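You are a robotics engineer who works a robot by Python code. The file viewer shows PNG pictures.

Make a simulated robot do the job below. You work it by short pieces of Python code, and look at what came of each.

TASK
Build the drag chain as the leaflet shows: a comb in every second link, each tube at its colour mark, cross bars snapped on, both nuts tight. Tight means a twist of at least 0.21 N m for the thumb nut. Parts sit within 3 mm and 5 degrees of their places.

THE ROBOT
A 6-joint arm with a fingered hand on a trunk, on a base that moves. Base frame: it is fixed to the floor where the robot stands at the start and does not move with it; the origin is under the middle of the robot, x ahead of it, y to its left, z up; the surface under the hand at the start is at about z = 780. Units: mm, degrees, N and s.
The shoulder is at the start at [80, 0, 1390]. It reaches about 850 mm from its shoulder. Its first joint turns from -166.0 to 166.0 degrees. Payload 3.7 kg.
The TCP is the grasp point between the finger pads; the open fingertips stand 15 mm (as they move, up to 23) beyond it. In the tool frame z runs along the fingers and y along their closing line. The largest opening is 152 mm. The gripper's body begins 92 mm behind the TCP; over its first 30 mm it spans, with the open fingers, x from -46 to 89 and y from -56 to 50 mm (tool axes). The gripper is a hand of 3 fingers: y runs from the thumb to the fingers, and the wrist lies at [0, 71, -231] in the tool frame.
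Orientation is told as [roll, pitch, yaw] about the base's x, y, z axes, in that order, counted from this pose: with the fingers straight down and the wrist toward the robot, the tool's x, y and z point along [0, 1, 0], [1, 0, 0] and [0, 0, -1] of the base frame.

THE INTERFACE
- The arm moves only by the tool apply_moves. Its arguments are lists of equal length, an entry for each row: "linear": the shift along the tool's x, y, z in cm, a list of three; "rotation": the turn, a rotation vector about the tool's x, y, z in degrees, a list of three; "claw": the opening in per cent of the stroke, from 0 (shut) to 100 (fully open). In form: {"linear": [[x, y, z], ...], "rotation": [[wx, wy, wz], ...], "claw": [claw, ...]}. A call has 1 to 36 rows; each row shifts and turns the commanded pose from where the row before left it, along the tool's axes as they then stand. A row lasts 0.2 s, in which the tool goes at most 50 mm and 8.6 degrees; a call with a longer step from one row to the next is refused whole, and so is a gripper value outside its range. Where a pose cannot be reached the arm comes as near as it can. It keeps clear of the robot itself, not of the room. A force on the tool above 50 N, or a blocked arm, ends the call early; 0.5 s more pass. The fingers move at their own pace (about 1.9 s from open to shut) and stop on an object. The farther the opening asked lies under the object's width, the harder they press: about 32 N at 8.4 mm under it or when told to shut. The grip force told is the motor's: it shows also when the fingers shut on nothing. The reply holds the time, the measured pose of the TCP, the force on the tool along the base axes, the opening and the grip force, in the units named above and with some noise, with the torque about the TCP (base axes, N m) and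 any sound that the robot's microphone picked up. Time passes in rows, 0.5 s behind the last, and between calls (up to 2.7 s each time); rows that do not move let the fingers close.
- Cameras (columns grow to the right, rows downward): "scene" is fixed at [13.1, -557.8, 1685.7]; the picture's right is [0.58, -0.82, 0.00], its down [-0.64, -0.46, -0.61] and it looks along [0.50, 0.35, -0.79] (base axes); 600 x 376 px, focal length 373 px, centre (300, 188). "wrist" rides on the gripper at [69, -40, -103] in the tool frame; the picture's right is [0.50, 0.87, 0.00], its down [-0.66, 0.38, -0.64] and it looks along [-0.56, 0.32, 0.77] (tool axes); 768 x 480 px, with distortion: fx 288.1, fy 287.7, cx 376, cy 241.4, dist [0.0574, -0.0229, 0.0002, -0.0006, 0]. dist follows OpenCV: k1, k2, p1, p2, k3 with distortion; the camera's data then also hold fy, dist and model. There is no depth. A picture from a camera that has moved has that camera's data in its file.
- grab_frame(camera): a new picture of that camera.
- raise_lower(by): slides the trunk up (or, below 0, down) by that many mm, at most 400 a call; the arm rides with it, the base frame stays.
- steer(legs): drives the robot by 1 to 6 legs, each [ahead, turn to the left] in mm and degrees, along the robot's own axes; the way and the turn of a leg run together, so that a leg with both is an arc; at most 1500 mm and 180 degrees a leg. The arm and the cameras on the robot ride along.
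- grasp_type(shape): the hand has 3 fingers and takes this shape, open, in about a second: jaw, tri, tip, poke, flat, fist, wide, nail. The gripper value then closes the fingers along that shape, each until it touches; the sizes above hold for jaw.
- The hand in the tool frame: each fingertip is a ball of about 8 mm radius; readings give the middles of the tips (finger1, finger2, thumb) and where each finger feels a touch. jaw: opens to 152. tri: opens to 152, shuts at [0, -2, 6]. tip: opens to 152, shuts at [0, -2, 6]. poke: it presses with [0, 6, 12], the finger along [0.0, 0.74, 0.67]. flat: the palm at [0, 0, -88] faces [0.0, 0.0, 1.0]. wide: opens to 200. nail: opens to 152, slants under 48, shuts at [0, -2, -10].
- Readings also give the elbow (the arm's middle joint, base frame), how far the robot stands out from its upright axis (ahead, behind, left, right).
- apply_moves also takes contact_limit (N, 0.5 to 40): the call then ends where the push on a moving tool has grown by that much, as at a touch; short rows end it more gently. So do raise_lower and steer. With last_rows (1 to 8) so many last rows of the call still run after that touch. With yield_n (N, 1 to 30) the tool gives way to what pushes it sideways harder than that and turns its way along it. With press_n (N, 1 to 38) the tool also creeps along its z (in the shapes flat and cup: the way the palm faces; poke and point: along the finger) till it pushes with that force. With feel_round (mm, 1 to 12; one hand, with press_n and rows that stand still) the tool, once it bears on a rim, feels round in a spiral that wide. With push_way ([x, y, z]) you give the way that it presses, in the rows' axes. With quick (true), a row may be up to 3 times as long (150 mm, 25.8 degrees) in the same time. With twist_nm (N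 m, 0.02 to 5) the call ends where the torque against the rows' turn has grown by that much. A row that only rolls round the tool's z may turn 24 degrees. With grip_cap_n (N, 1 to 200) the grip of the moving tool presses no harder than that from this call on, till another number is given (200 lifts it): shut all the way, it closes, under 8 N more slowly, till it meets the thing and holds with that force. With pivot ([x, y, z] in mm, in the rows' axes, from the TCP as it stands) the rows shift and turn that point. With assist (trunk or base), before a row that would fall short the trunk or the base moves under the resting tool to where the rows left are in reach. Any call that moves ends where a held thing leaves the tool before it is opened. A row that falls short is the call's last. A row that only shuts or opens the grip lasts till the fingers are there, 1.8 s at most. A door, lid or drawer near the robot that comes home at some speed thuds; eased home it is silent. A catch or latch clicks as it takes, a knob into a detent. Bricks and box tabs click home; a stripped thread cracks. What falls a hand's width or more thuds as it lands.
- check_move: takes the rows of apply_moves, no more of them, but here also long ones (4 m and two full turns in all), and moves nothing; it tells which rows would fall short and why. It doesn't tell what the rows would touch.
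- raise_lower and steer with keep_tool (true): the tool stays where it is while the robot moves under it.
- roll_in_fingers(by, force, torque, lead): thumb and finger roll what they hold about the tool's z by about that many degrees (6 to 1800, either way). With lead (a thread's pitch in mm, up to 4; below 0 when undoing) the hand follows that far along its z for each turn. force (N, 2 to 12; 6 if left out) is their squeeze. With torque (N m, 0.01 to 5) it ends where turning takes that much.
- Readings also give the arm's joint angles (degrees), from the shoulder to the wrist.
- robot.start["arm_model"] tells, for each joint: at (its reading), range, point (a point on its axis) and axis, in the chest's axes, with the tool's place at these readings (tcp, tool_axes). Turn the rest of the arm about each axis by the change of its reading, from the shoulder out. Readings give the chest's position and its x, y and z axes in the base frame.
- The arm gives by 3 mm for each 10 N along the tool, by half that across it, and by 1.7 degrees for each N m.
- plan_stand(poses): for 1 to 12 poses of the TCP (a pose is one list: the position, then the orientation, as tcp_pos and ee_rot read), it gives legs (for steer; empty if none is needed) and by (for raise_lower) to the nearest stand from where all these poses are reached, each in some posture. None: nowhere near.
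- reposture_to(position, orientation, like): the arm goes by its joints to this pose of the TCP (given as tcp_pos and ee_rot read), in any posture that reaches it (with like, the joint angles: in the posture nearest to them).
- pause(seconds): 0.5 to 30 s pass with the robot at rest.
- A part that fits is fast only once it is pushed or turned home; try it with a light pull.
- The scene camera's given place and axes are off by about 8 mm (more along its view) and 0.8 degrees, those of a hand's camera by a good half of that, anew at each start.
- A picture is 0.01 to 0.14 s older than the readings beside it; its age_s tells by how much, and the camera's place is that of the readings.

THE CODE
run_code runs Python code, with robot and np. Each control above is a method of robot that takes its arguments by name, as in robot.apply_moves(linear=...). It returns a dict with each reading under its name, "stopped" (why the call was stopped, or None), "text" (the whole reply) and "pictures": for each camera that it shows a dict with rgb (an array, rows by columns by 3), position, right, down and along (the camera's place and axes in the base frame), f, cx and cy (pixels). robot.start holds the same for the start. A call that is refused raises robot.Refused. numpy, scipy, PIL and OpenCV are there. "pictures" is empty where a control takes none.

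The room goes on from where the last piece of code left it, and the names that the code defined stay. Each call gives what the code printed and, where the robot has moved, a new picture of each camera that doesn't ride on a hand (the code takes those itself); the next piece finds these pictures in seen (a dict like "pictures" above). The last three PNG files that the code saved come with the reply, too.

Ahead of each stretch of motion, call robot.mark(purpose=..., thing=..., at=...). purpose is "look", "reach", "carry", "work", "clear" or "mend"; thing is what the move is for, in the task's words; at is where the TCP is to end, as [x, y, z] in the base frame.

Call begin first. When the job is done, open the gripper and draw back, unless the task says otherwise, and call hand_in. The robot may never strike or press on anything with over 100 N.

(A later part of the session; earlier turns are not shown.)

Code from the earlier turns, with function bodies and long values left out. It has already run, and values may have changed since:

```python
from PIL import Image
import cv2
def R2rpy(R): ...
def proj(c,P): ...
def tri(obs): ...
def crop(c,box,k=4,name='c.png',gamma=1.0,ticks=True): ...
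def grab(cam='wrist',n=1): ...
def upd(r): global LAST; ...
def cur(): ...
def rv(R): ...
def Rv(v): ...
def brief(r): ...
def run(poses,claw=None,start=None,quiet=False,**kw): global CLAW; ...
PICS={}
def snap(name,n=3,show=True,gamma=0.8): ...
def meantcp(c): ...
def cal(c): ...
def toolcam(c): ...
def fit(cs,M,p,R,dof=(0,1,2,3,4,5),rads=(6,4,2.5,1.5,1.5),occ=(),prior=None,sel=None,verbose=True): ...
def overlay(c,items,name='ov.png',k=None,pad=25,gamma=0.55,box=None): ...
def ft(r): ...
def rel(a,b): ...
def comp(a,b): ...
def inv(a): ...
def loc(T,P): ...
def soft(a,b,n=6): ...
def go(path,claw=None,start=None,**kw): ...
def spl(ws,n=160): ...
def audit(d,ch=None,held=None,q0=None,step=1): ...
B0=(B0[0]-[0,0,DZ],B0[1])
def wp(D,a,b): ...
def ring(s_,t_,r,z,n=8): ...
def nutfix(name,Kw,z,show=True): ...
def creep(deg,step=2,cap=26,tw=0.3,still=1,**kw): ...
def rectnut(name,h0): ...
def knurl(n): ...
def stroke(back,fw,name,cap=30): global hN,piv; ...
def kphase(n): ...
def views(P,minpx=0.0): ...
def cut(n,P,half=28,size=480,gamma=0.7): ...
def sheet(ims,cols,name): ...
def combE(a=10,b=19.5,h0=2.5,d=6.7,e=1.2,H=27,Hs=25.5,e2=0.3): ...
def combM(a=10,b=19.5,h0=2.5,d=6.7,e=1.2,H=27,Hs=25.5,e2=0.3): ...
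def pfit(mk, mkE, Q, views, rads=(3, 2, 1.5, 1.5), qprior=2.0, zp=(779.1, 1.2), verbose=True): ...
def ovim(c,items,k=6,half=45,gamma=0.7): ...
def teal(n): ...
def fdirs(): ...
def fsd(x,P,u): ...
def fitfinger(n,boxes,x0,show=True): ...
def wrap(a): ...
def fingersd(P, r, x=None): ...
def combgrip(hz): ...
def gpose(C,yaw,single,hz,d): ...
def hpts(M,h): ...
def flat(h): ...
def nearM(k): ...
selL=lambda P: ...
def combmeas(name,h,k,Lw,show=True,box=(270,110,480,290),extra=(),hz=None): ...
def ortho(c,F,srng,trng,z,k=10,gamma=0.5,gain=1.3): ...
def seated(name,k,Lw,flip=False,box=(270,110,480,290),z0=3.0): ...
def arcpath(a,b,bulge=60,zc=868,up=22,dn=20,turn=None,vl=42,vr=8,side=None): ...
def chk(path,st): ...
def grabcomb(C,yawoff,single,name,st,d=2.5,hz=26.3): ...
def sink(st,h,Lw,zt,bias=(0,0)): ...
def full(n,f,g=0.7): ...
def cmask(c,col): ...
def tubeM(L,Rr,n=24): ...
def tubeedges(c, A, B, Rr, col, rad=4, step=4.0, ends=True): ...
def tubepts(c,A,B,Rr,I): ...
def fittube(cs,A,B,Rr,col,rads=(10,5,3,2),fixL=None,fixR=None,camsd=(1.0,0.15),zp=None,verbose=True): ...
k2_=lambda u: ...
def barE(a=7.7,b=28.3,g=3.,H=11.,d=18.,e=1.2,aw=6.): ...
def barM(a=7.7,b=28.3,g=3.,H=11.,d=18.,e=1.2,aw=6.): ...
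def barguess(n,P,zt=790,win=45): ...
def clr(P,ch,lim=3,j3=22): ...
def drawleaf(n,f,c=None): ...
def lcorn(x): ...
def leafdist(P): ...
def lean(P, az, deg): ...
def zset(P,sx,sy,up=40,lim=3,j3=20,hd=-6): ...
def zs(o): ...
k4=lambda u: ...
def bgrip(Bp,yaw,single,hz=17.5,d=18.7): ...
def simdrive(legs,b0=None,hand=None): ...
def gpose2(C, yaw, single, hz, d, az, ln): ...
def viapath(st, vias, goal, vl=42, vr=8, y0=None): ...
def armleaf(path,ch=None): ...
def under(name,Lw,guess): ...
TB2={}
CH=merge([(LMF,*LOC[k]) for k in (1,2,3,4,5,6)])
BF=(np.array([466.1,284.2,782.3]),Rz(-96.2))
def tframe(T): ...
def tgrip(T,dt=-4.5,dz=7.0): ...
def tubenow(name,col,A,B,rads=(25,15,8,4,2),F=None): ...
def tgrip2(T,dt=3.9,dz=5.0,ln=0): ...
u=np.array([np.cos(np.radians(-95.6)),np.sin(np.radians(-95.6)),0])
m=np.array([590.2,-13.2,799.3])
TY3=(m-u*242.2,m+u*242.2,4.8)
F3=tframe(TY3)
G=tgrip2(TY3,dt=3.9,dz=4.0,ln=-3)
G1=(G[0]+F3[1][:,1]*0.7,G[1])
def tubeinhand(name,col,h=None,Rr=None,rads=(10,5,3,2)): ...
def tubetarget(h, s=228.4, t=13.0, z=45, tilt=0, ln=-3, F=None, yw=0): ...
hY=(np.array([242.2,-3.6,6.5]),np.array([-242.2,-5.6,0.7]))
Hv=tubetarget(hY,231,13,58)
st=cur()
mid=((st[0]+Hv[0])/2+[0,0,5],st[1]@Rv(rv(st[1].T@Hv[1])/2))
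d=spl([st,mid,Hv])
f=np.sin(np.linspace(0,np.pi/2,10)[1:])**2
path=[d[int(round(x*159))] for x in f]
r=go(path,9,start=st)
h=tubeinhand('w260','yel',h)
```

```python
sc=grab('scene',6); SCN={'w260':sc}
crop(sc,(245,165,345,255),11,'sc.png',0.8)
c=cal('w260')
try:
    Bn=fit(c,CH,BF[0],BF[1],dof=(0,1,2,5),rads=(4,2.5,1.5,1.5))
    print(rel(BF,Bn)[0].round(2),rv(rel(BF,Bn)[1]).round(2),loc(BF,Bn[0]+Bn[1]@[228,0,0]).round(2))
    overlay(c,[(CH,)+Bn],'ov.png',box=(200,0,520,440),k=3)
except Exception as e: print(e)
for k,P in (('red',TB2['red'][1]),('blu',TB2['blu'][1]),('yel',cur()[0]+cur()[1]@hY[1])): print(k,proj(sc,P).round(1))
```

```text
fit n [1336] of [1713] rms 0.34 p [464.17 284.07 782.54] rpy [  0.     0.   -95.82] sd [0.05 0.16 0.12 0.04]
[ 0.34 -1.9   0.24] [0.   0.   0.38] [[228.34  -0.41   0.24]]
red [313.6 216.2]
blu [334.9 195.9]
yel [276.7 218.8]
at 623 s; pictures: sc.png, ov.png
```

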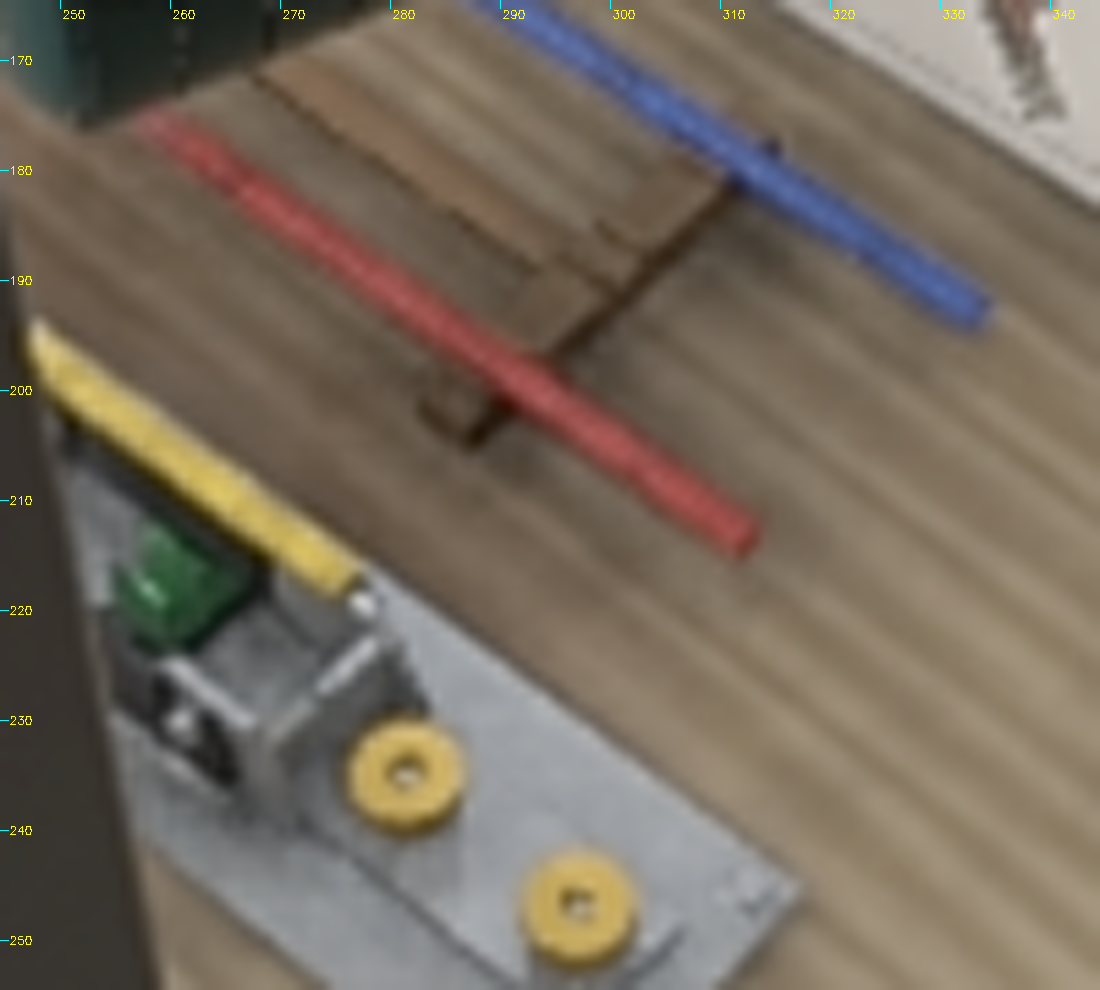

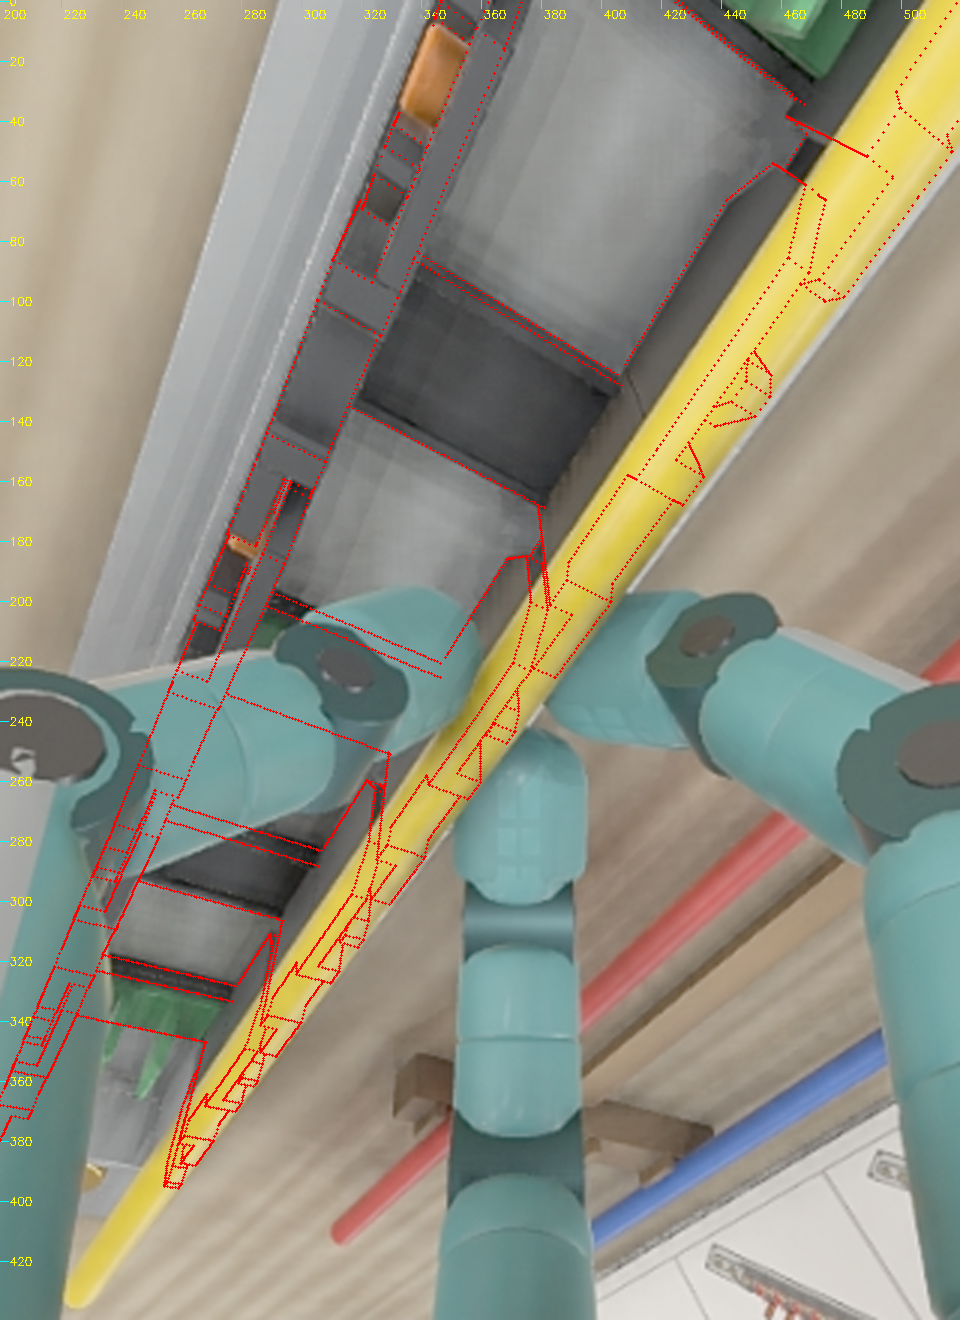

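```python
c=cal('w260'); TC=meantcp(PICS['w260'])
uvB=proj(toolcam(PICS['w260']),h[1]); print(uvB)
for uv in [(276.6,219.3),(276.2,219.0),(277,219.6),(276.6,220)]:
    P,e=tri([(c,uvB),(sc,np.array(uv))]); print(uv,e,'tool',loc(TC,P).round(1),'rail',loc(Bn,P).round(1))
def hfromB(h,xB=-243.0,cam=np.array([69,-40,-103.])):
    # slide the far end along its sight ray to x=xB; keep the point at the fingers
    A,B=h; v=(B-A)/np.linalg.norm(B-A); Pm=A-v*A[0]/v[0]; B2=cam+(B-cam)*(xB-cam[0])/(B[0]-cam[0]); u=(B2-Pm)/np.linalg.norm(B2-Pm); return B2-u*484.5,B2
CAMT=toolcam(PICS['w260'])['position']; print(CAMT)
for xB in (-242,-245,-250,-263):
    h2=hfromB(h,xB,CAMT); print(xB,np.round(h2,1).tolist(),[loc(Bn,TC[0]+TC[1]@p).round(1).tolist() for p in h2])
print(loc(Bn,TC[0]))
```

```text
[226.27719253 429.13101975]
(276.6, 219.3) [0.55, 0.55] tool [[-243.3   -6.5   -0.8]] rail [[474.6  10.4  59.7]]
(276.2, 219.0) [0.56, 0.56] tool [[-242.    -6.6   -1.2]] rail [[473.3  10.3  60.1]]
(277, 219.6) [0.54, 0.54] tool [[-244.6   -6.3   -0.5]] rail [[475.9  10.6  59.3]]
(276.6, 220) [1.3, 1.3] tool [[-244.4   -7.1   -0.3]] rail [[475.7   9.9  59.1]]
[ 69.45 -39.   -93.8 ]
-242 [[242.3, -2.4, 10.4], [-242.0, -6.1, -1.4]] [[[-11.2, 15.8, 52.5]], [[473.2, 10.8, 60.3]]]
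-245 [[239.4, -2.7, 9.4], [-245.0, -5.8, -0.5]] [[[-8.2, 15.4, 53.5]], [[476.2, 11.1, 59.4]]]
-250 [[234.4, -3.3, 7.8], [-250.0, -5.3, 0.9]] [[[-3.3, 14.7, 55.0]], [[481.2, 11.7, 57.9]]]
-263 [[221.5, -4.5, 4.2], [-263.0, -3.9, 4.8]] [[[9.7, 13.3, 58.4]], [[494.2, 13.3, 54.1]]]
[[231.23838263  17.28055081  61.11710694]]
at 623 s; pictures: none, as the robot has not moved
```

```python
P=BF[0]+BF[1]@[-10,0,25]; V=views(P); print(V[:40])
```

```text
[(177, 'w13', [347.0, 324.0]), (177, 'w17', [345.0, 320.0]), (178, 'w11', [343.0, 325.0]), (178, 'w12', [343.0, 324.0]), (178, 'w14', [346.0, 324.0]), (178, 'w16', [346.0, 322.0]), (179, 'w15', [346.0, 318.0]), (179, 'w18', [346.0, 320.0]), (204, 'w10', [350.0, 278.0]), (205, 'w221', [474.0, 363.0]), (205, 'w221g', [474.0, 363.0]), (212, 'w19', [350.0, 261.0]), (217, 'w9', [353.0, 262.0]), (227, 'w220', [455.0, 313.0]), (259, 'w27', [311.0, 335.0]), (259, 'w68', [754.0, 276.0]), (272, 'w22', [321.0, 293.0]), (272, 'w23', [325.0, 300.0]), (272, 'w24_1', [322.0, 295.0]), (273, 'w26', [323.0, 296.0]), (275, 'w24_0', [324.0, 295.0]), (276, 'w21', [328.0, 282.0]), (321, 'w28', [343.0, 227.0]), (358, 'w0', [336.0, 141.0]), (374, 'w42', [241.0, 445.0]), (385, 'w213', [496.0, 407.0]), (385, 'w215', [486.0, 409.0]), (385, 'w216', [486.0, 412.0]), (385, 'w218', [476.0, 411.0]), (385, 'w219', [476.0, 411.0]), (385, 'w41', [256.0, 407.0]), (386, 'w214', [491.0, 406.0]), (387, 'w40', [258.0, 403.0]), (388, 'w217', [474.0, 402.0]), (388, 'w39_0', [260.0, 397.0]), (388, 'w39_1', [259.0, 398.0]), (402, 'w38', [270.0, 382.0]), (445, 'w44', [232.0, 463.0]), (457, 'w47', [168.0, 445.0]), (497, 'w57', [240.0, 370.0])]
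at 623 s; pictures: none, as the robot has not moved
```

```python
ims=[]
for n,Fq in (('w13',B0),('w221',BF)):
    c=cal(n); uv=proj(c,Fq[0]+Fq[1]@[-10,0,22]).round().astype(int); box=(uv[0]-65,uv[1]-65,uv[0]+65,uv[1]+65); im=crop(c,box,7,None,0.6)
    for P,col in [([-15,t,z],(255,0,255)) for t in (-13.7,0,13.7) for z in (11.5,)]+[([-15,t,28],(0,255,0)) for t in (-6.7,6.7)]+[([-15,t,34.9],(0,255,255)) for t in (-20.1,20.1)]:
        q=(proj(c,Fq[0]+Fq[1]@P)-box[:2]+.5)*7; cv2.circle(im,tuple(q.round().astype(int).tolist()),3,col,-1)
    ims.append(im); print(n,loc(Fq,c['position']).round())
Image.fromarray(np.hstack(ims)).save('a.png')
```

```text
w13 [[122.  56. 128.]]
w221 [[-189.  -40.  116.]]
at 623 s; pictures: a.png
```

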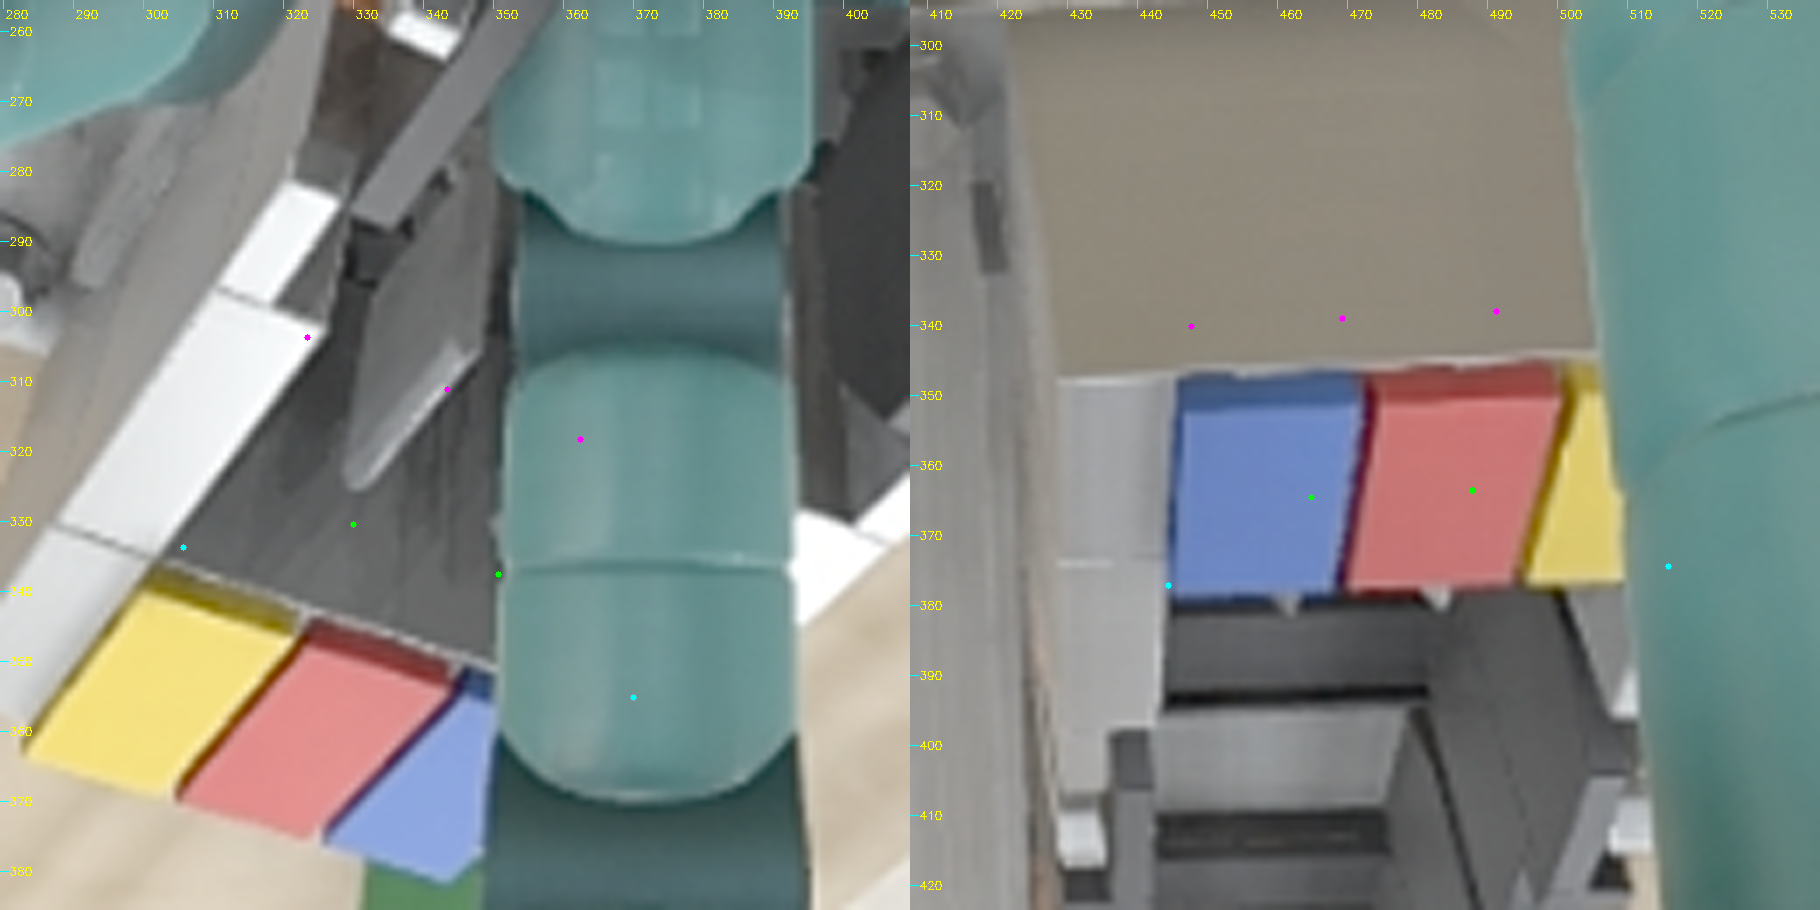

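```python
hY=hfromB(h,-243.3,CAMT)
Gt=tubetarget(hY,230.0,13.2,48.7,tilt=4.8,F=Bn); print(Gt[0],R2rpy(Gt[1]),[loc(Bn,Gt[0]+Gt[1]@p).round(1).tolist() for p in hY])
# command relative to the pose the picture was taken from
st=TC
r=go(soft(st,Gt,7),9,start=st,contact_limit=3); ft(r)
c=snap('w261',show=True)
def tubestate(name,col,h,xB,F0,ov=False):
    h1=tubeinhand(name,col,h); c=cal(name); TC=meantcp(PICS[name])
    Fn=fit(c,CH,F0[0],F0[1],dof=(0,1,2,5),rads=(4,2.5,1.5,1.5),verbose=False)
    h2=hfromB(h1,xB,CAMT); E=[loc(Fn,TC[0]+TC[1]@p)[0] for p in h2]
    print('  frame',rel(BF,Fn)[0].round(1),rv(rel(BF,Fn)[1]).round(2),'hand',np.round(h2,1).tolist())
    print('  A',E[0].round(1),'mid',((E[0]+E[1])/2).round(1),'B',E[1].round(1))
    return h1,h2,Fn,TC
h,hY,Bn,TC=tubestate('w261','yel',h,-243.3,Bn)
```

```text
[458.09584037  54.93479456 835.81017246] [-3.53019307 -2.96449761 -5.16631743] [[[-11.4, 13.2, 28.4]], [[471.4, 13.2, 69.0]]]
time_s: 624.4 | tcp_pos: [458.9, 54.1, 835.1] | ee_rot: [-3.0, -3.0, -5.2] | force: [-0.8, -0.4, 0.0] | ft_torque: [-0.02, -0.01, 0.03] | opening: 19.2 | grasp_force: 5.3 | joint angles: [-70.8, 14.9, 0.0, 68.5, 33.9, -98.7, 71.4] {'touch': [[11.6, 0.2, 2.7], [-11.4, -0.3, 1.9], [0.1, -8.8, 3.3]], "joints allow a turn about the tool's z of": [90.0, -60.0], 'stops so far': 1}
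   err [ 0.8 -0.8 -0.7] [ 0.52 -0.08 -0.01]
  tips [[10.8, 6.5, 3.6], [-11.8, 6.7, 4.2], [-0.1, -14.7, 5.4]] touch [[11.6, 0.2, 2.7], [-11.4, -0.3, 1.9], [0.1, -8.8, 3.3]] grip 5.3 open 19.2
w261 at x=0 [ 0.   -4.5   3.64] yaw dy/ds 0.38 pitch dz/ds 1.06 B [-277.1   -2.7    8.8] ends 2
  frame [ 1.1 -0.7 -0.7] [0.   0.   0.15] hand [[241.1, -2.8, 8.5], [-243.3, -6.2, -1.3]]
  A [-12.2  12.4  32.6] mid [229.4  12.9  49.8] B [471.1  13.5  66.9]
at 624 s; pictures: scene, w261.png
```

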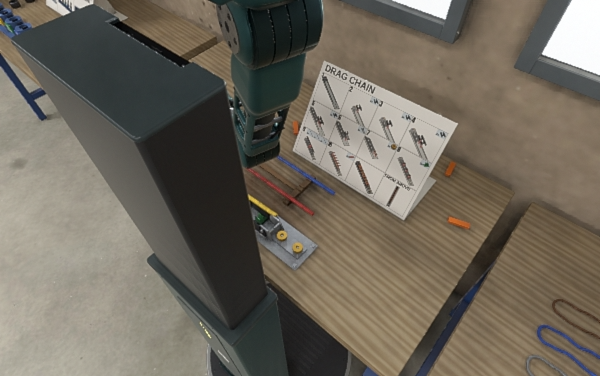

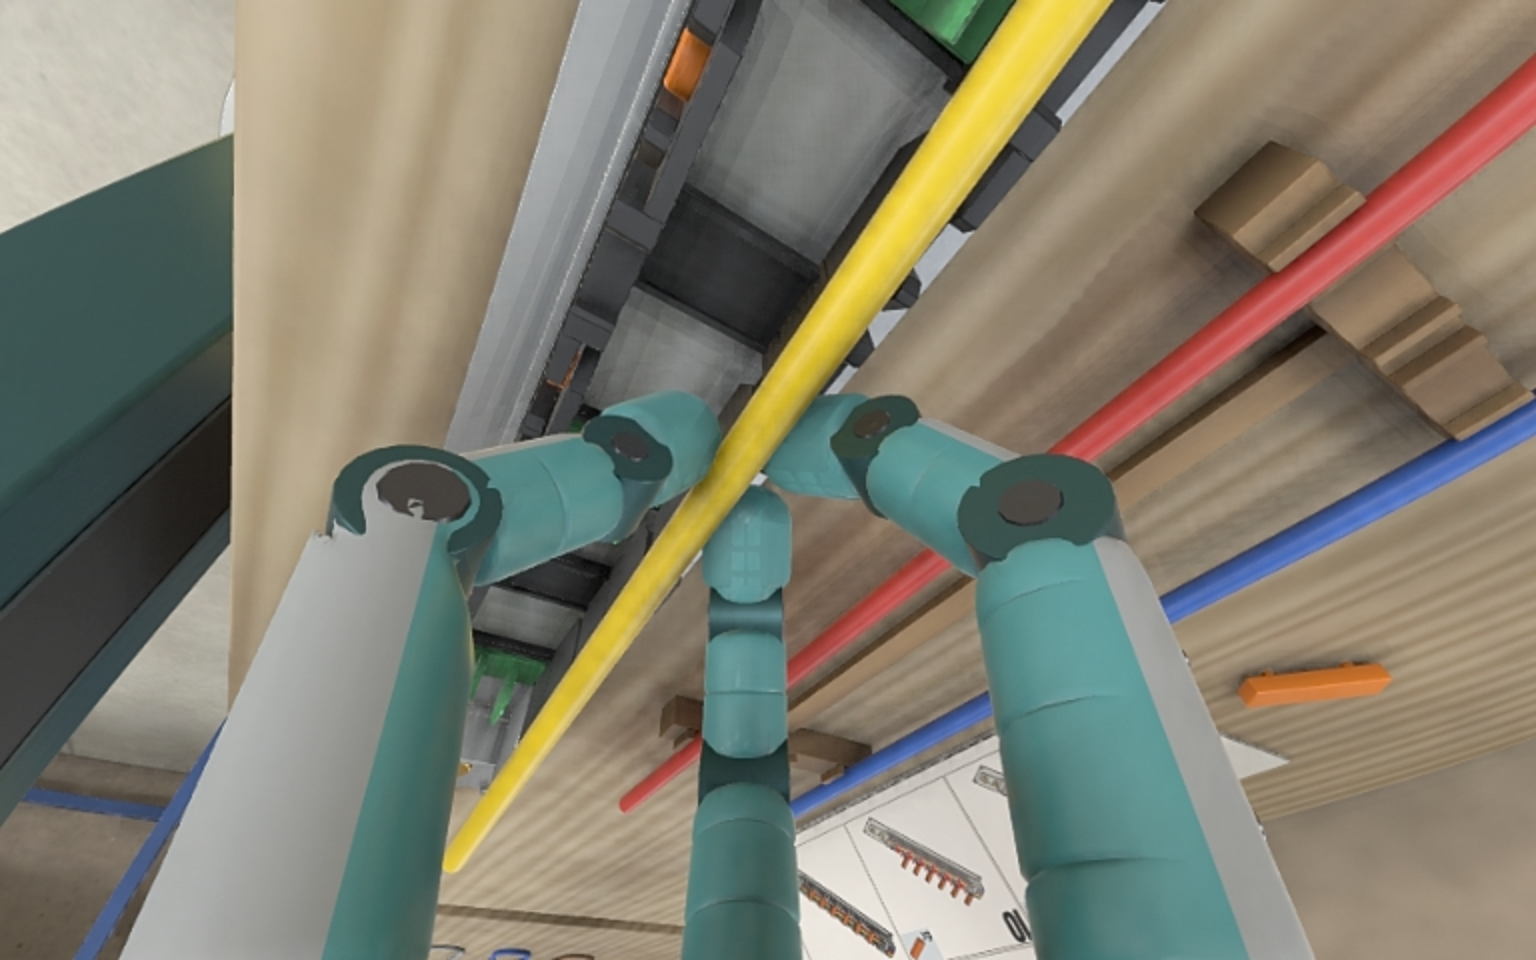

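```python
st=cur(); sv=Bn[1][:,0]; tv=Bn[1][:,1]
path=[]
for i in range(1,13):
    f=min(1,i/3); path.append((st[0]-sv*0.6*i+np.array([0,0,-1.3*f])+tv*0.3*f,Rv(tv*(-0.8*f))@st[1]))
print([loc(Bn,path[3][0]+path[3][1]@p).round(1).tolist() for p in hY])
r=run(path,9,start=st,contact_limit=1.8); ft(r); print(loc(Bn,cur()[0])-loc(Bn,st[0]))
r=upd(robot.pause(seconds=0.5)); brief(r)
c=snap('w262',show=True)
h,hY,Bn,TC=tubestate('w262','yel',h,-243.3,Bn)
```

```text
[[[-13.9, 12.9, 27.6]], [[468.8, 14.8, 69.2]]]
time_s: 627.1 | tcp_pos: [460.2, 62.3, 834.0] | ee_rot: [-4.3, -3.0, -5.3] | force: [-0.2, -0.3, -1.1] | ft_torque: [0.0, -0.03, 0.01] | opening: 19.2 | grasp_force: 4.9 | joint angles: [-71.3, 17.6, 0.0, 63.8, 33.6, -97.9, 71.6] {'touch': [[11.4, 0.3, 1.9], [-10.9, -0.5, 1.2], [0.3, -8.8, 1.9]], "joints allow a turn about the tool's z of": [90.0, -250.0], 'stops so far': 1}
   err [0.2 1.1 0.2] [-0.5   0.03 -0.17]
  tips [[10.8, 6.5, 3.6], [-11.8, 6.7, 4.2], [-0.1, -14.7, 5.4]] touch [[11.4, 0.3, 1.9], [-10.9, -0.5, 1.2], [0.3, -8.8, 1.9]] grip 4.9 open 19.2
[[-8.29135035  0.42837996 -1.1       ]]
time_s: 627.6 | tcp_pos: [460.2, 62.3, 834.0] | ee_rot: [-4.3, -3.0, -5.3] | force: [0.1, 0.1, 0.0] | ft_torque: [-0.03, 0.02, 0.01] | opening: 19.2 | grasp_force: 5.0 | joint angles: [-71.3, 17.6, 0.0, 63.8, 33.6, -97.9, 71.6] {'mean force': [0.1, 0.16, -0.51], 'touch': [[10.6, -0.6, 2.1], [-10.9, 0.2, 2.2], [-0.4, -9.3, 1.9]], 'stops so far': 1}
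w262 at x=0 [ 0.   -4.43  3.84] yaw dy/ds 0.21 pitch dz/ds 1.58 B [-282.5   -3.4   11.6] ends 3
  frame [ 0.7 -0.3 -0. ] [0.  0.  0.1] hand [[241.1, -1.5, 7.7], [-243.3, -7.4, -0.1]]
  A [-19.1  14.3  25.5] mid [222.2  13.5  47.4] B [463.4  12.8  69.4]
at 628 s; pictures: scene, w262.png
```

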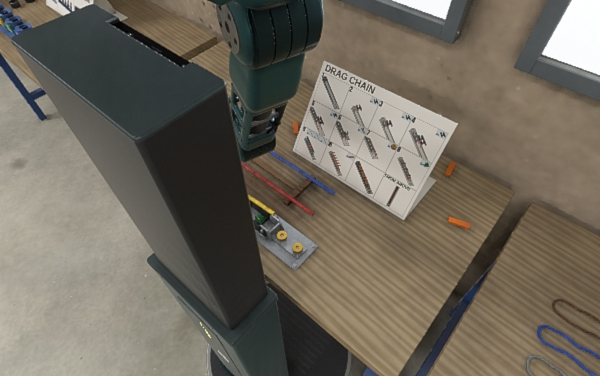

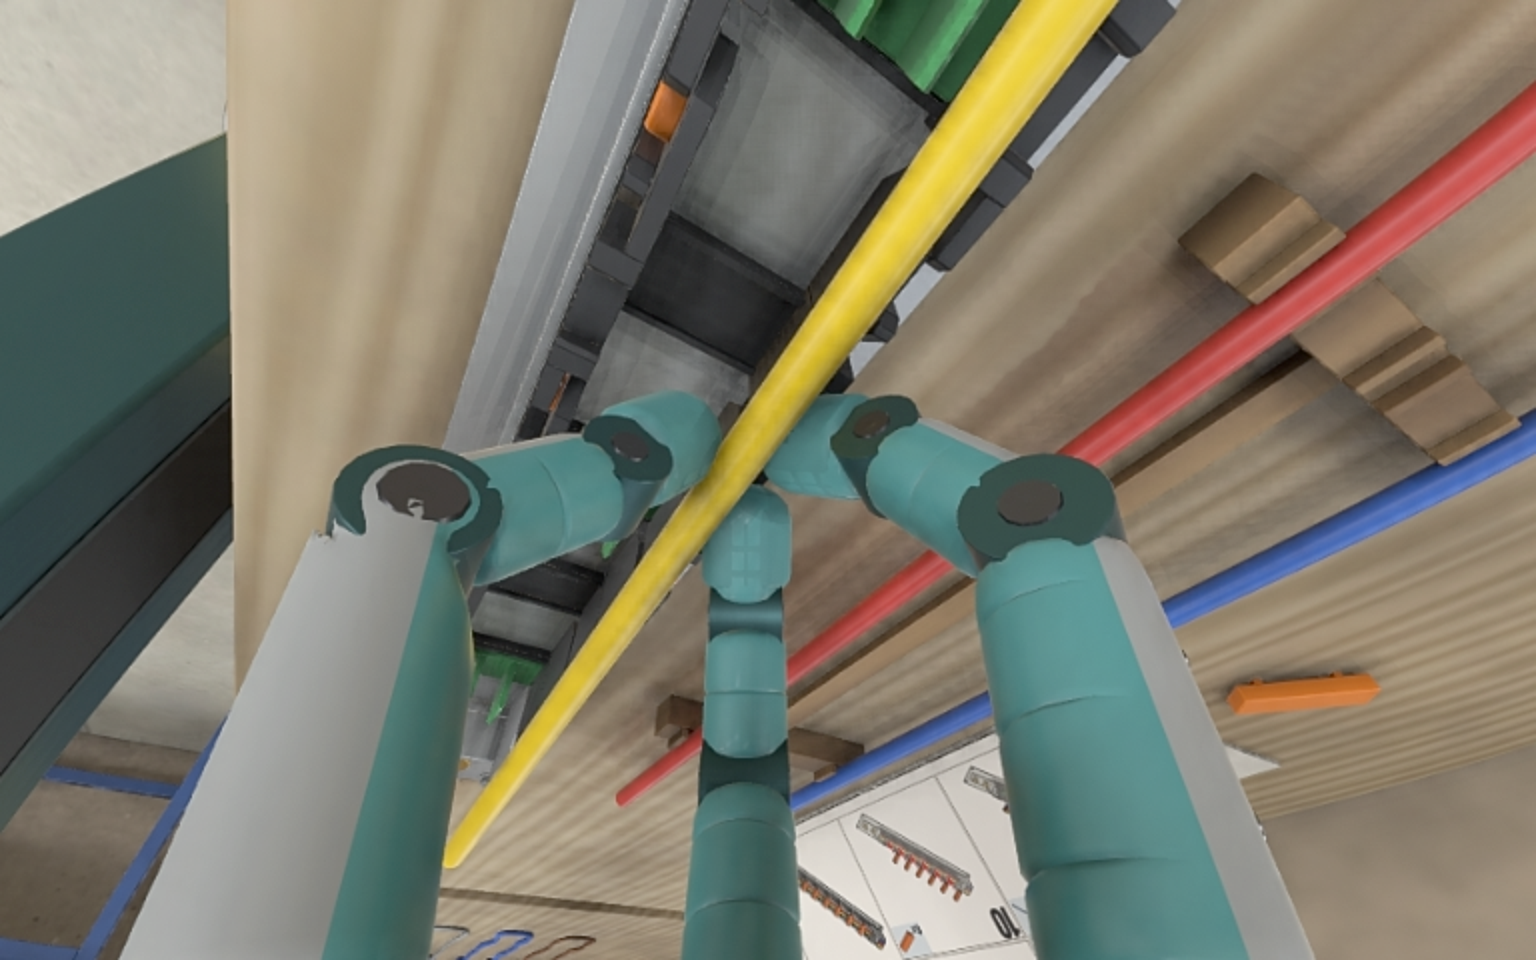

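```python
sc2=grab('scene',6); SCN['w262']=sc2
ims=[crop(s_,(255,198,295,240),20,None,0.8) for s_ in (sc,sc2)]
Image.fromarray(np.hstack(ims)).save('sc.png')
ims=[crop(cal(n),(205,395,265,445),10,None,0.8) for n in ('w260','w261','w262')]
Image.fromarray(np.hstack(ims)).save('a.png')
for P in ([471.9,20,26.8],[471.9,-20,26.8],[474.5,20,26.8],[474.5,-20,26.8],[463.4,12.8,69.4]): print(P,proj(sc2,Bn[0]+Bn[1]@P).round(1))
```

```text
[471.9, 20, 26.8] [279.  223.2]
[471.9, -20, 26.8] [268.9 232.5]
[474.5, 20, 26.8] [279.6 223.7]
[474.5, -20, 26.8] [269.6 233.1]
[463.4, 12.8, 69.4] [274.1 214.6]
at 628 s; pictures: sc.png, a.png
```

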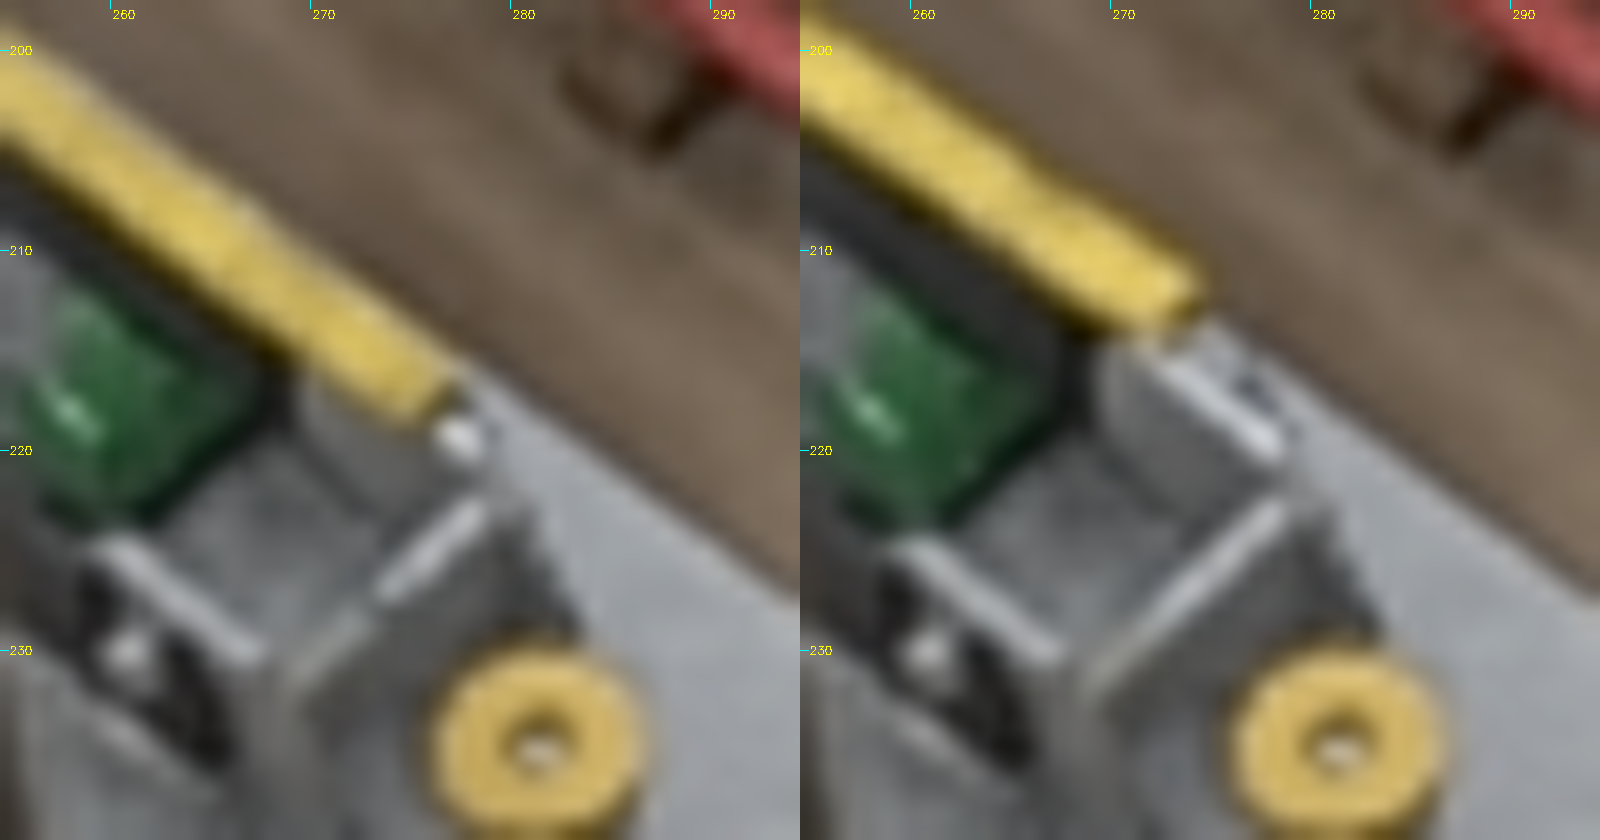

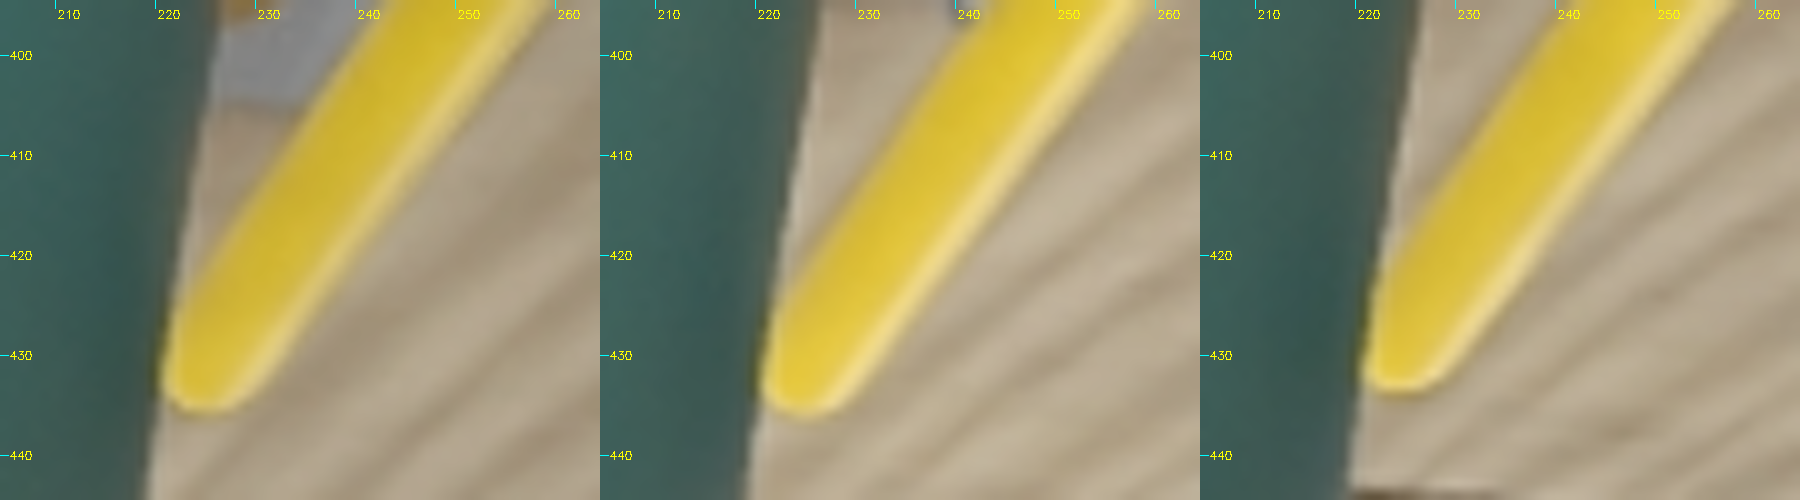

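```python
st=cur(); p0=st[0].copy()
path=[(st[0]-sv*0.6*i,st[1]) for i in range(1,13)]
r=run(path,9,start=st,contact_limit=1.8); ft(r); print(loc(Bn,cur()[0])-loc(Bn,p0))
r=upd(robot.pause(seconds=0.5)); brief(r)
c=snap('w263',show=True)
h,hY,Bn,TC=tubestate('w263','yel',h,-243.3,Bn)
```

```text
time_s: 629.9 | tcp_pos: [459.5, 63.5, 834.3] | ee_rot: [-4.3, -3.0, -5.3] | force: [-1.1, -0.7, 0.2] | ft_torque: [0.01, -0.01, -0.01] | opening: 19.1 | grasp_force: 5.3 | joint angles: [-71.4, 18.2, 0.0, 62.8, 33.6, -97.4, 71.4] {'stopped': "stopped in row 9: the force on the tool changed by as much as was asked; the commanded pose now lies on the row's line, as far along as the tool got", 'touch': [[10.3, -0.2, 1.8], [-11.2, -1.4, 2.1], [-0.1, -9.5, 2.0]], "joints allow a turn about the tool's z of": [90.0, -250.0], 'stops so far': 1, 'stopped in row 9': "the force on the tool changed by as much as was asked; the commanded pose now lies on the row's line, as far along as the tool got"}
   err [-1.5 -6.   0.3] [0. 0. 0.]
  tips [[10.8, 6.5, 3.6], [-11.8, 6.7, 4.2], [-0.1, -14.7, 5.4]] touch [[10.3, -0.2, 1.8], [-11.2, -1.4, 2.1], [-0.1, -9.5, 2.0]] grip 5.3 open 19.1
[[-1.11886348 -0.8234953   0.3       ]]
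time_s: 630.4 | tcp_pos: [459.5, 63.5, 834.7] | ee_rot: [-4.3, -3.0, -5.3] | force: [0.9, 0.0, -0.7] | ft_torque: [-0.03, -0.02, 0.02] | opening: 19.1 | grasp_force: 5.1 | joint angles: [-71.4, 18.2, 0.0, 62.9, 33.6, -97.5, 71.5] {'mean force': [-0.18, -0.78, -0.7], 'touch': [[11.0, -0.3, 1.9], [-11.3, -0.5, 2.2], [0.0, -9.0, 1.9]], 'stops so far': 1}
w263 at x=0 [ 0.   -4.69  3.28] yaw dy/ds 0.22 pitch dz/ds 1.61 B [-278.5   -3.6   11.1] ends 3
  frame [ 1.6 -0.6  0.8] [0.   0.   0.09] hand [[241.1, -2.2, 6.1], [-243.3, -7.2, 0.5]]
  A [-21.8  13.5  26.4] mid [219.6  13.2  47.2] B [460.9  12.9  68. ]
at 630 s; pictures: scene, w263.png
```

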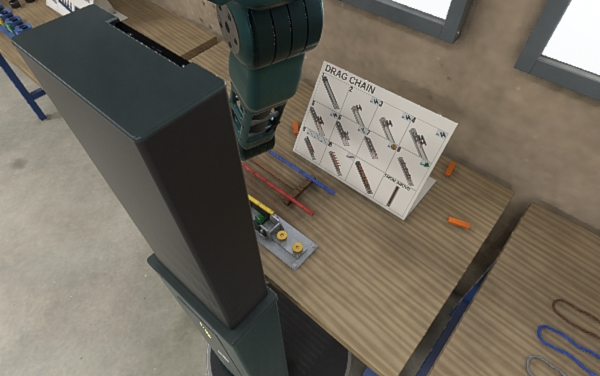

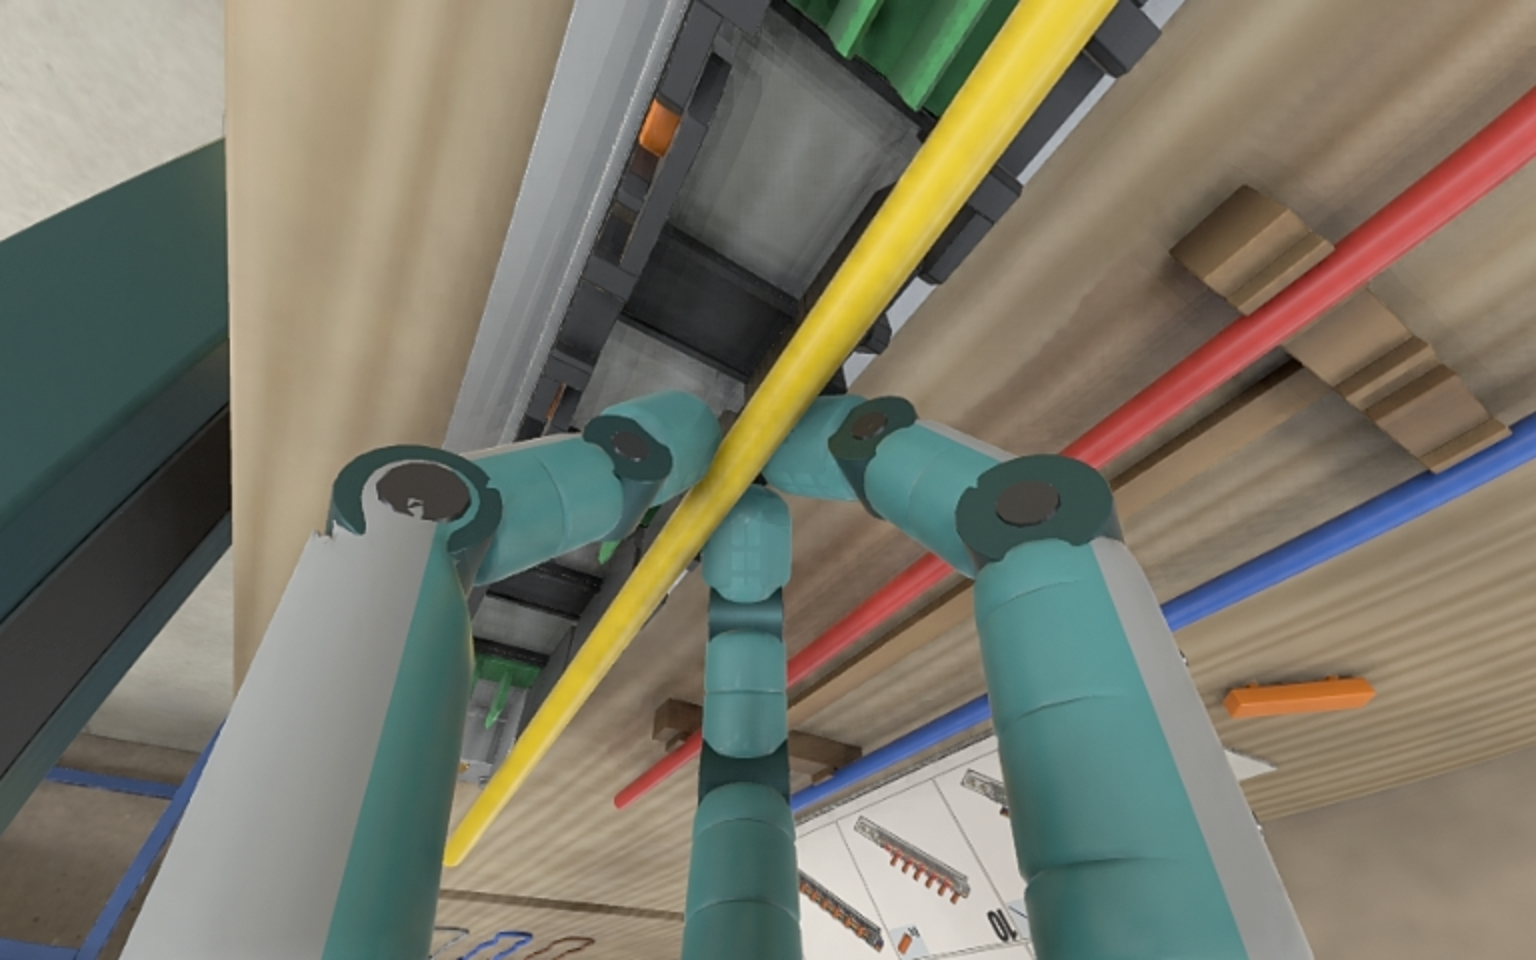

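```python
st=cur()
P1=(st[0]+sv*2.5+np.array([0,0,0.8]),st[1])
r=run([((st[0]+P1[0])/2,st[1]),P1,P1,P1,P1,P1],[9,9,9,20,20,20],start=st); ft(r); print(r['text'][-400:])
c=snap('w264',show=True)
sc3=grab('scene',6); SCN['w264']=sc3; crop(sc3,(245,190,295,245),16,'sc.png',0.8);
```

```text
time_s: 632.3 | tcp_pos: [459.5, 61.1, 835.5] | ee_rot: [-4.3, -3.0, -5.3] | force: [-0.3, 0.3, 0.4] | ft_torque: [0.01, 0.01, 0.0] | opening: 29.3 | grasp_force: 0.1 | joint angles: [-71.3, 17.4, 0.0, 64.3, 33.6, -98.2, 71.8] {'mean force': [0.34, -0.18, -0.16], "joints allow a turn about the tool's z of": [90.0, -250.0], 'stops so far': 1}
   err [0.3 0.1 0. ] [0. 0. 0.]
  tips [[21.3, 11.9, 6.6], [-20.2, 12.0, 5.4], [-0.2, -23.4, 6.6]] touch None grip 0.1 open 29.3
 [-71.3, 17.4, 0.0, 64.3, 33.6, -98.2, 71.8]
elbow: [411.7, -154.2, 1140.6]
joints allow a turn about the tool's z of: [90.0, -250.0]
trunk travel left (down, up): [-816.0, 24.0]
robot x, y, heading: [275.8, -267.6, -6.5]
stands out: [268.0, 268.0, 455.0, 304.0]
chest position: [276.1, -269.1, 1454.9]
chest axes: [[0.9938, -0.111, 0.0], [0.111, 0.9938, -0.0001], [0.0, 0.0001, 1.0]]
stops so far: 1
at 632 s; pictures: scene, w264.png, sc.png
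```

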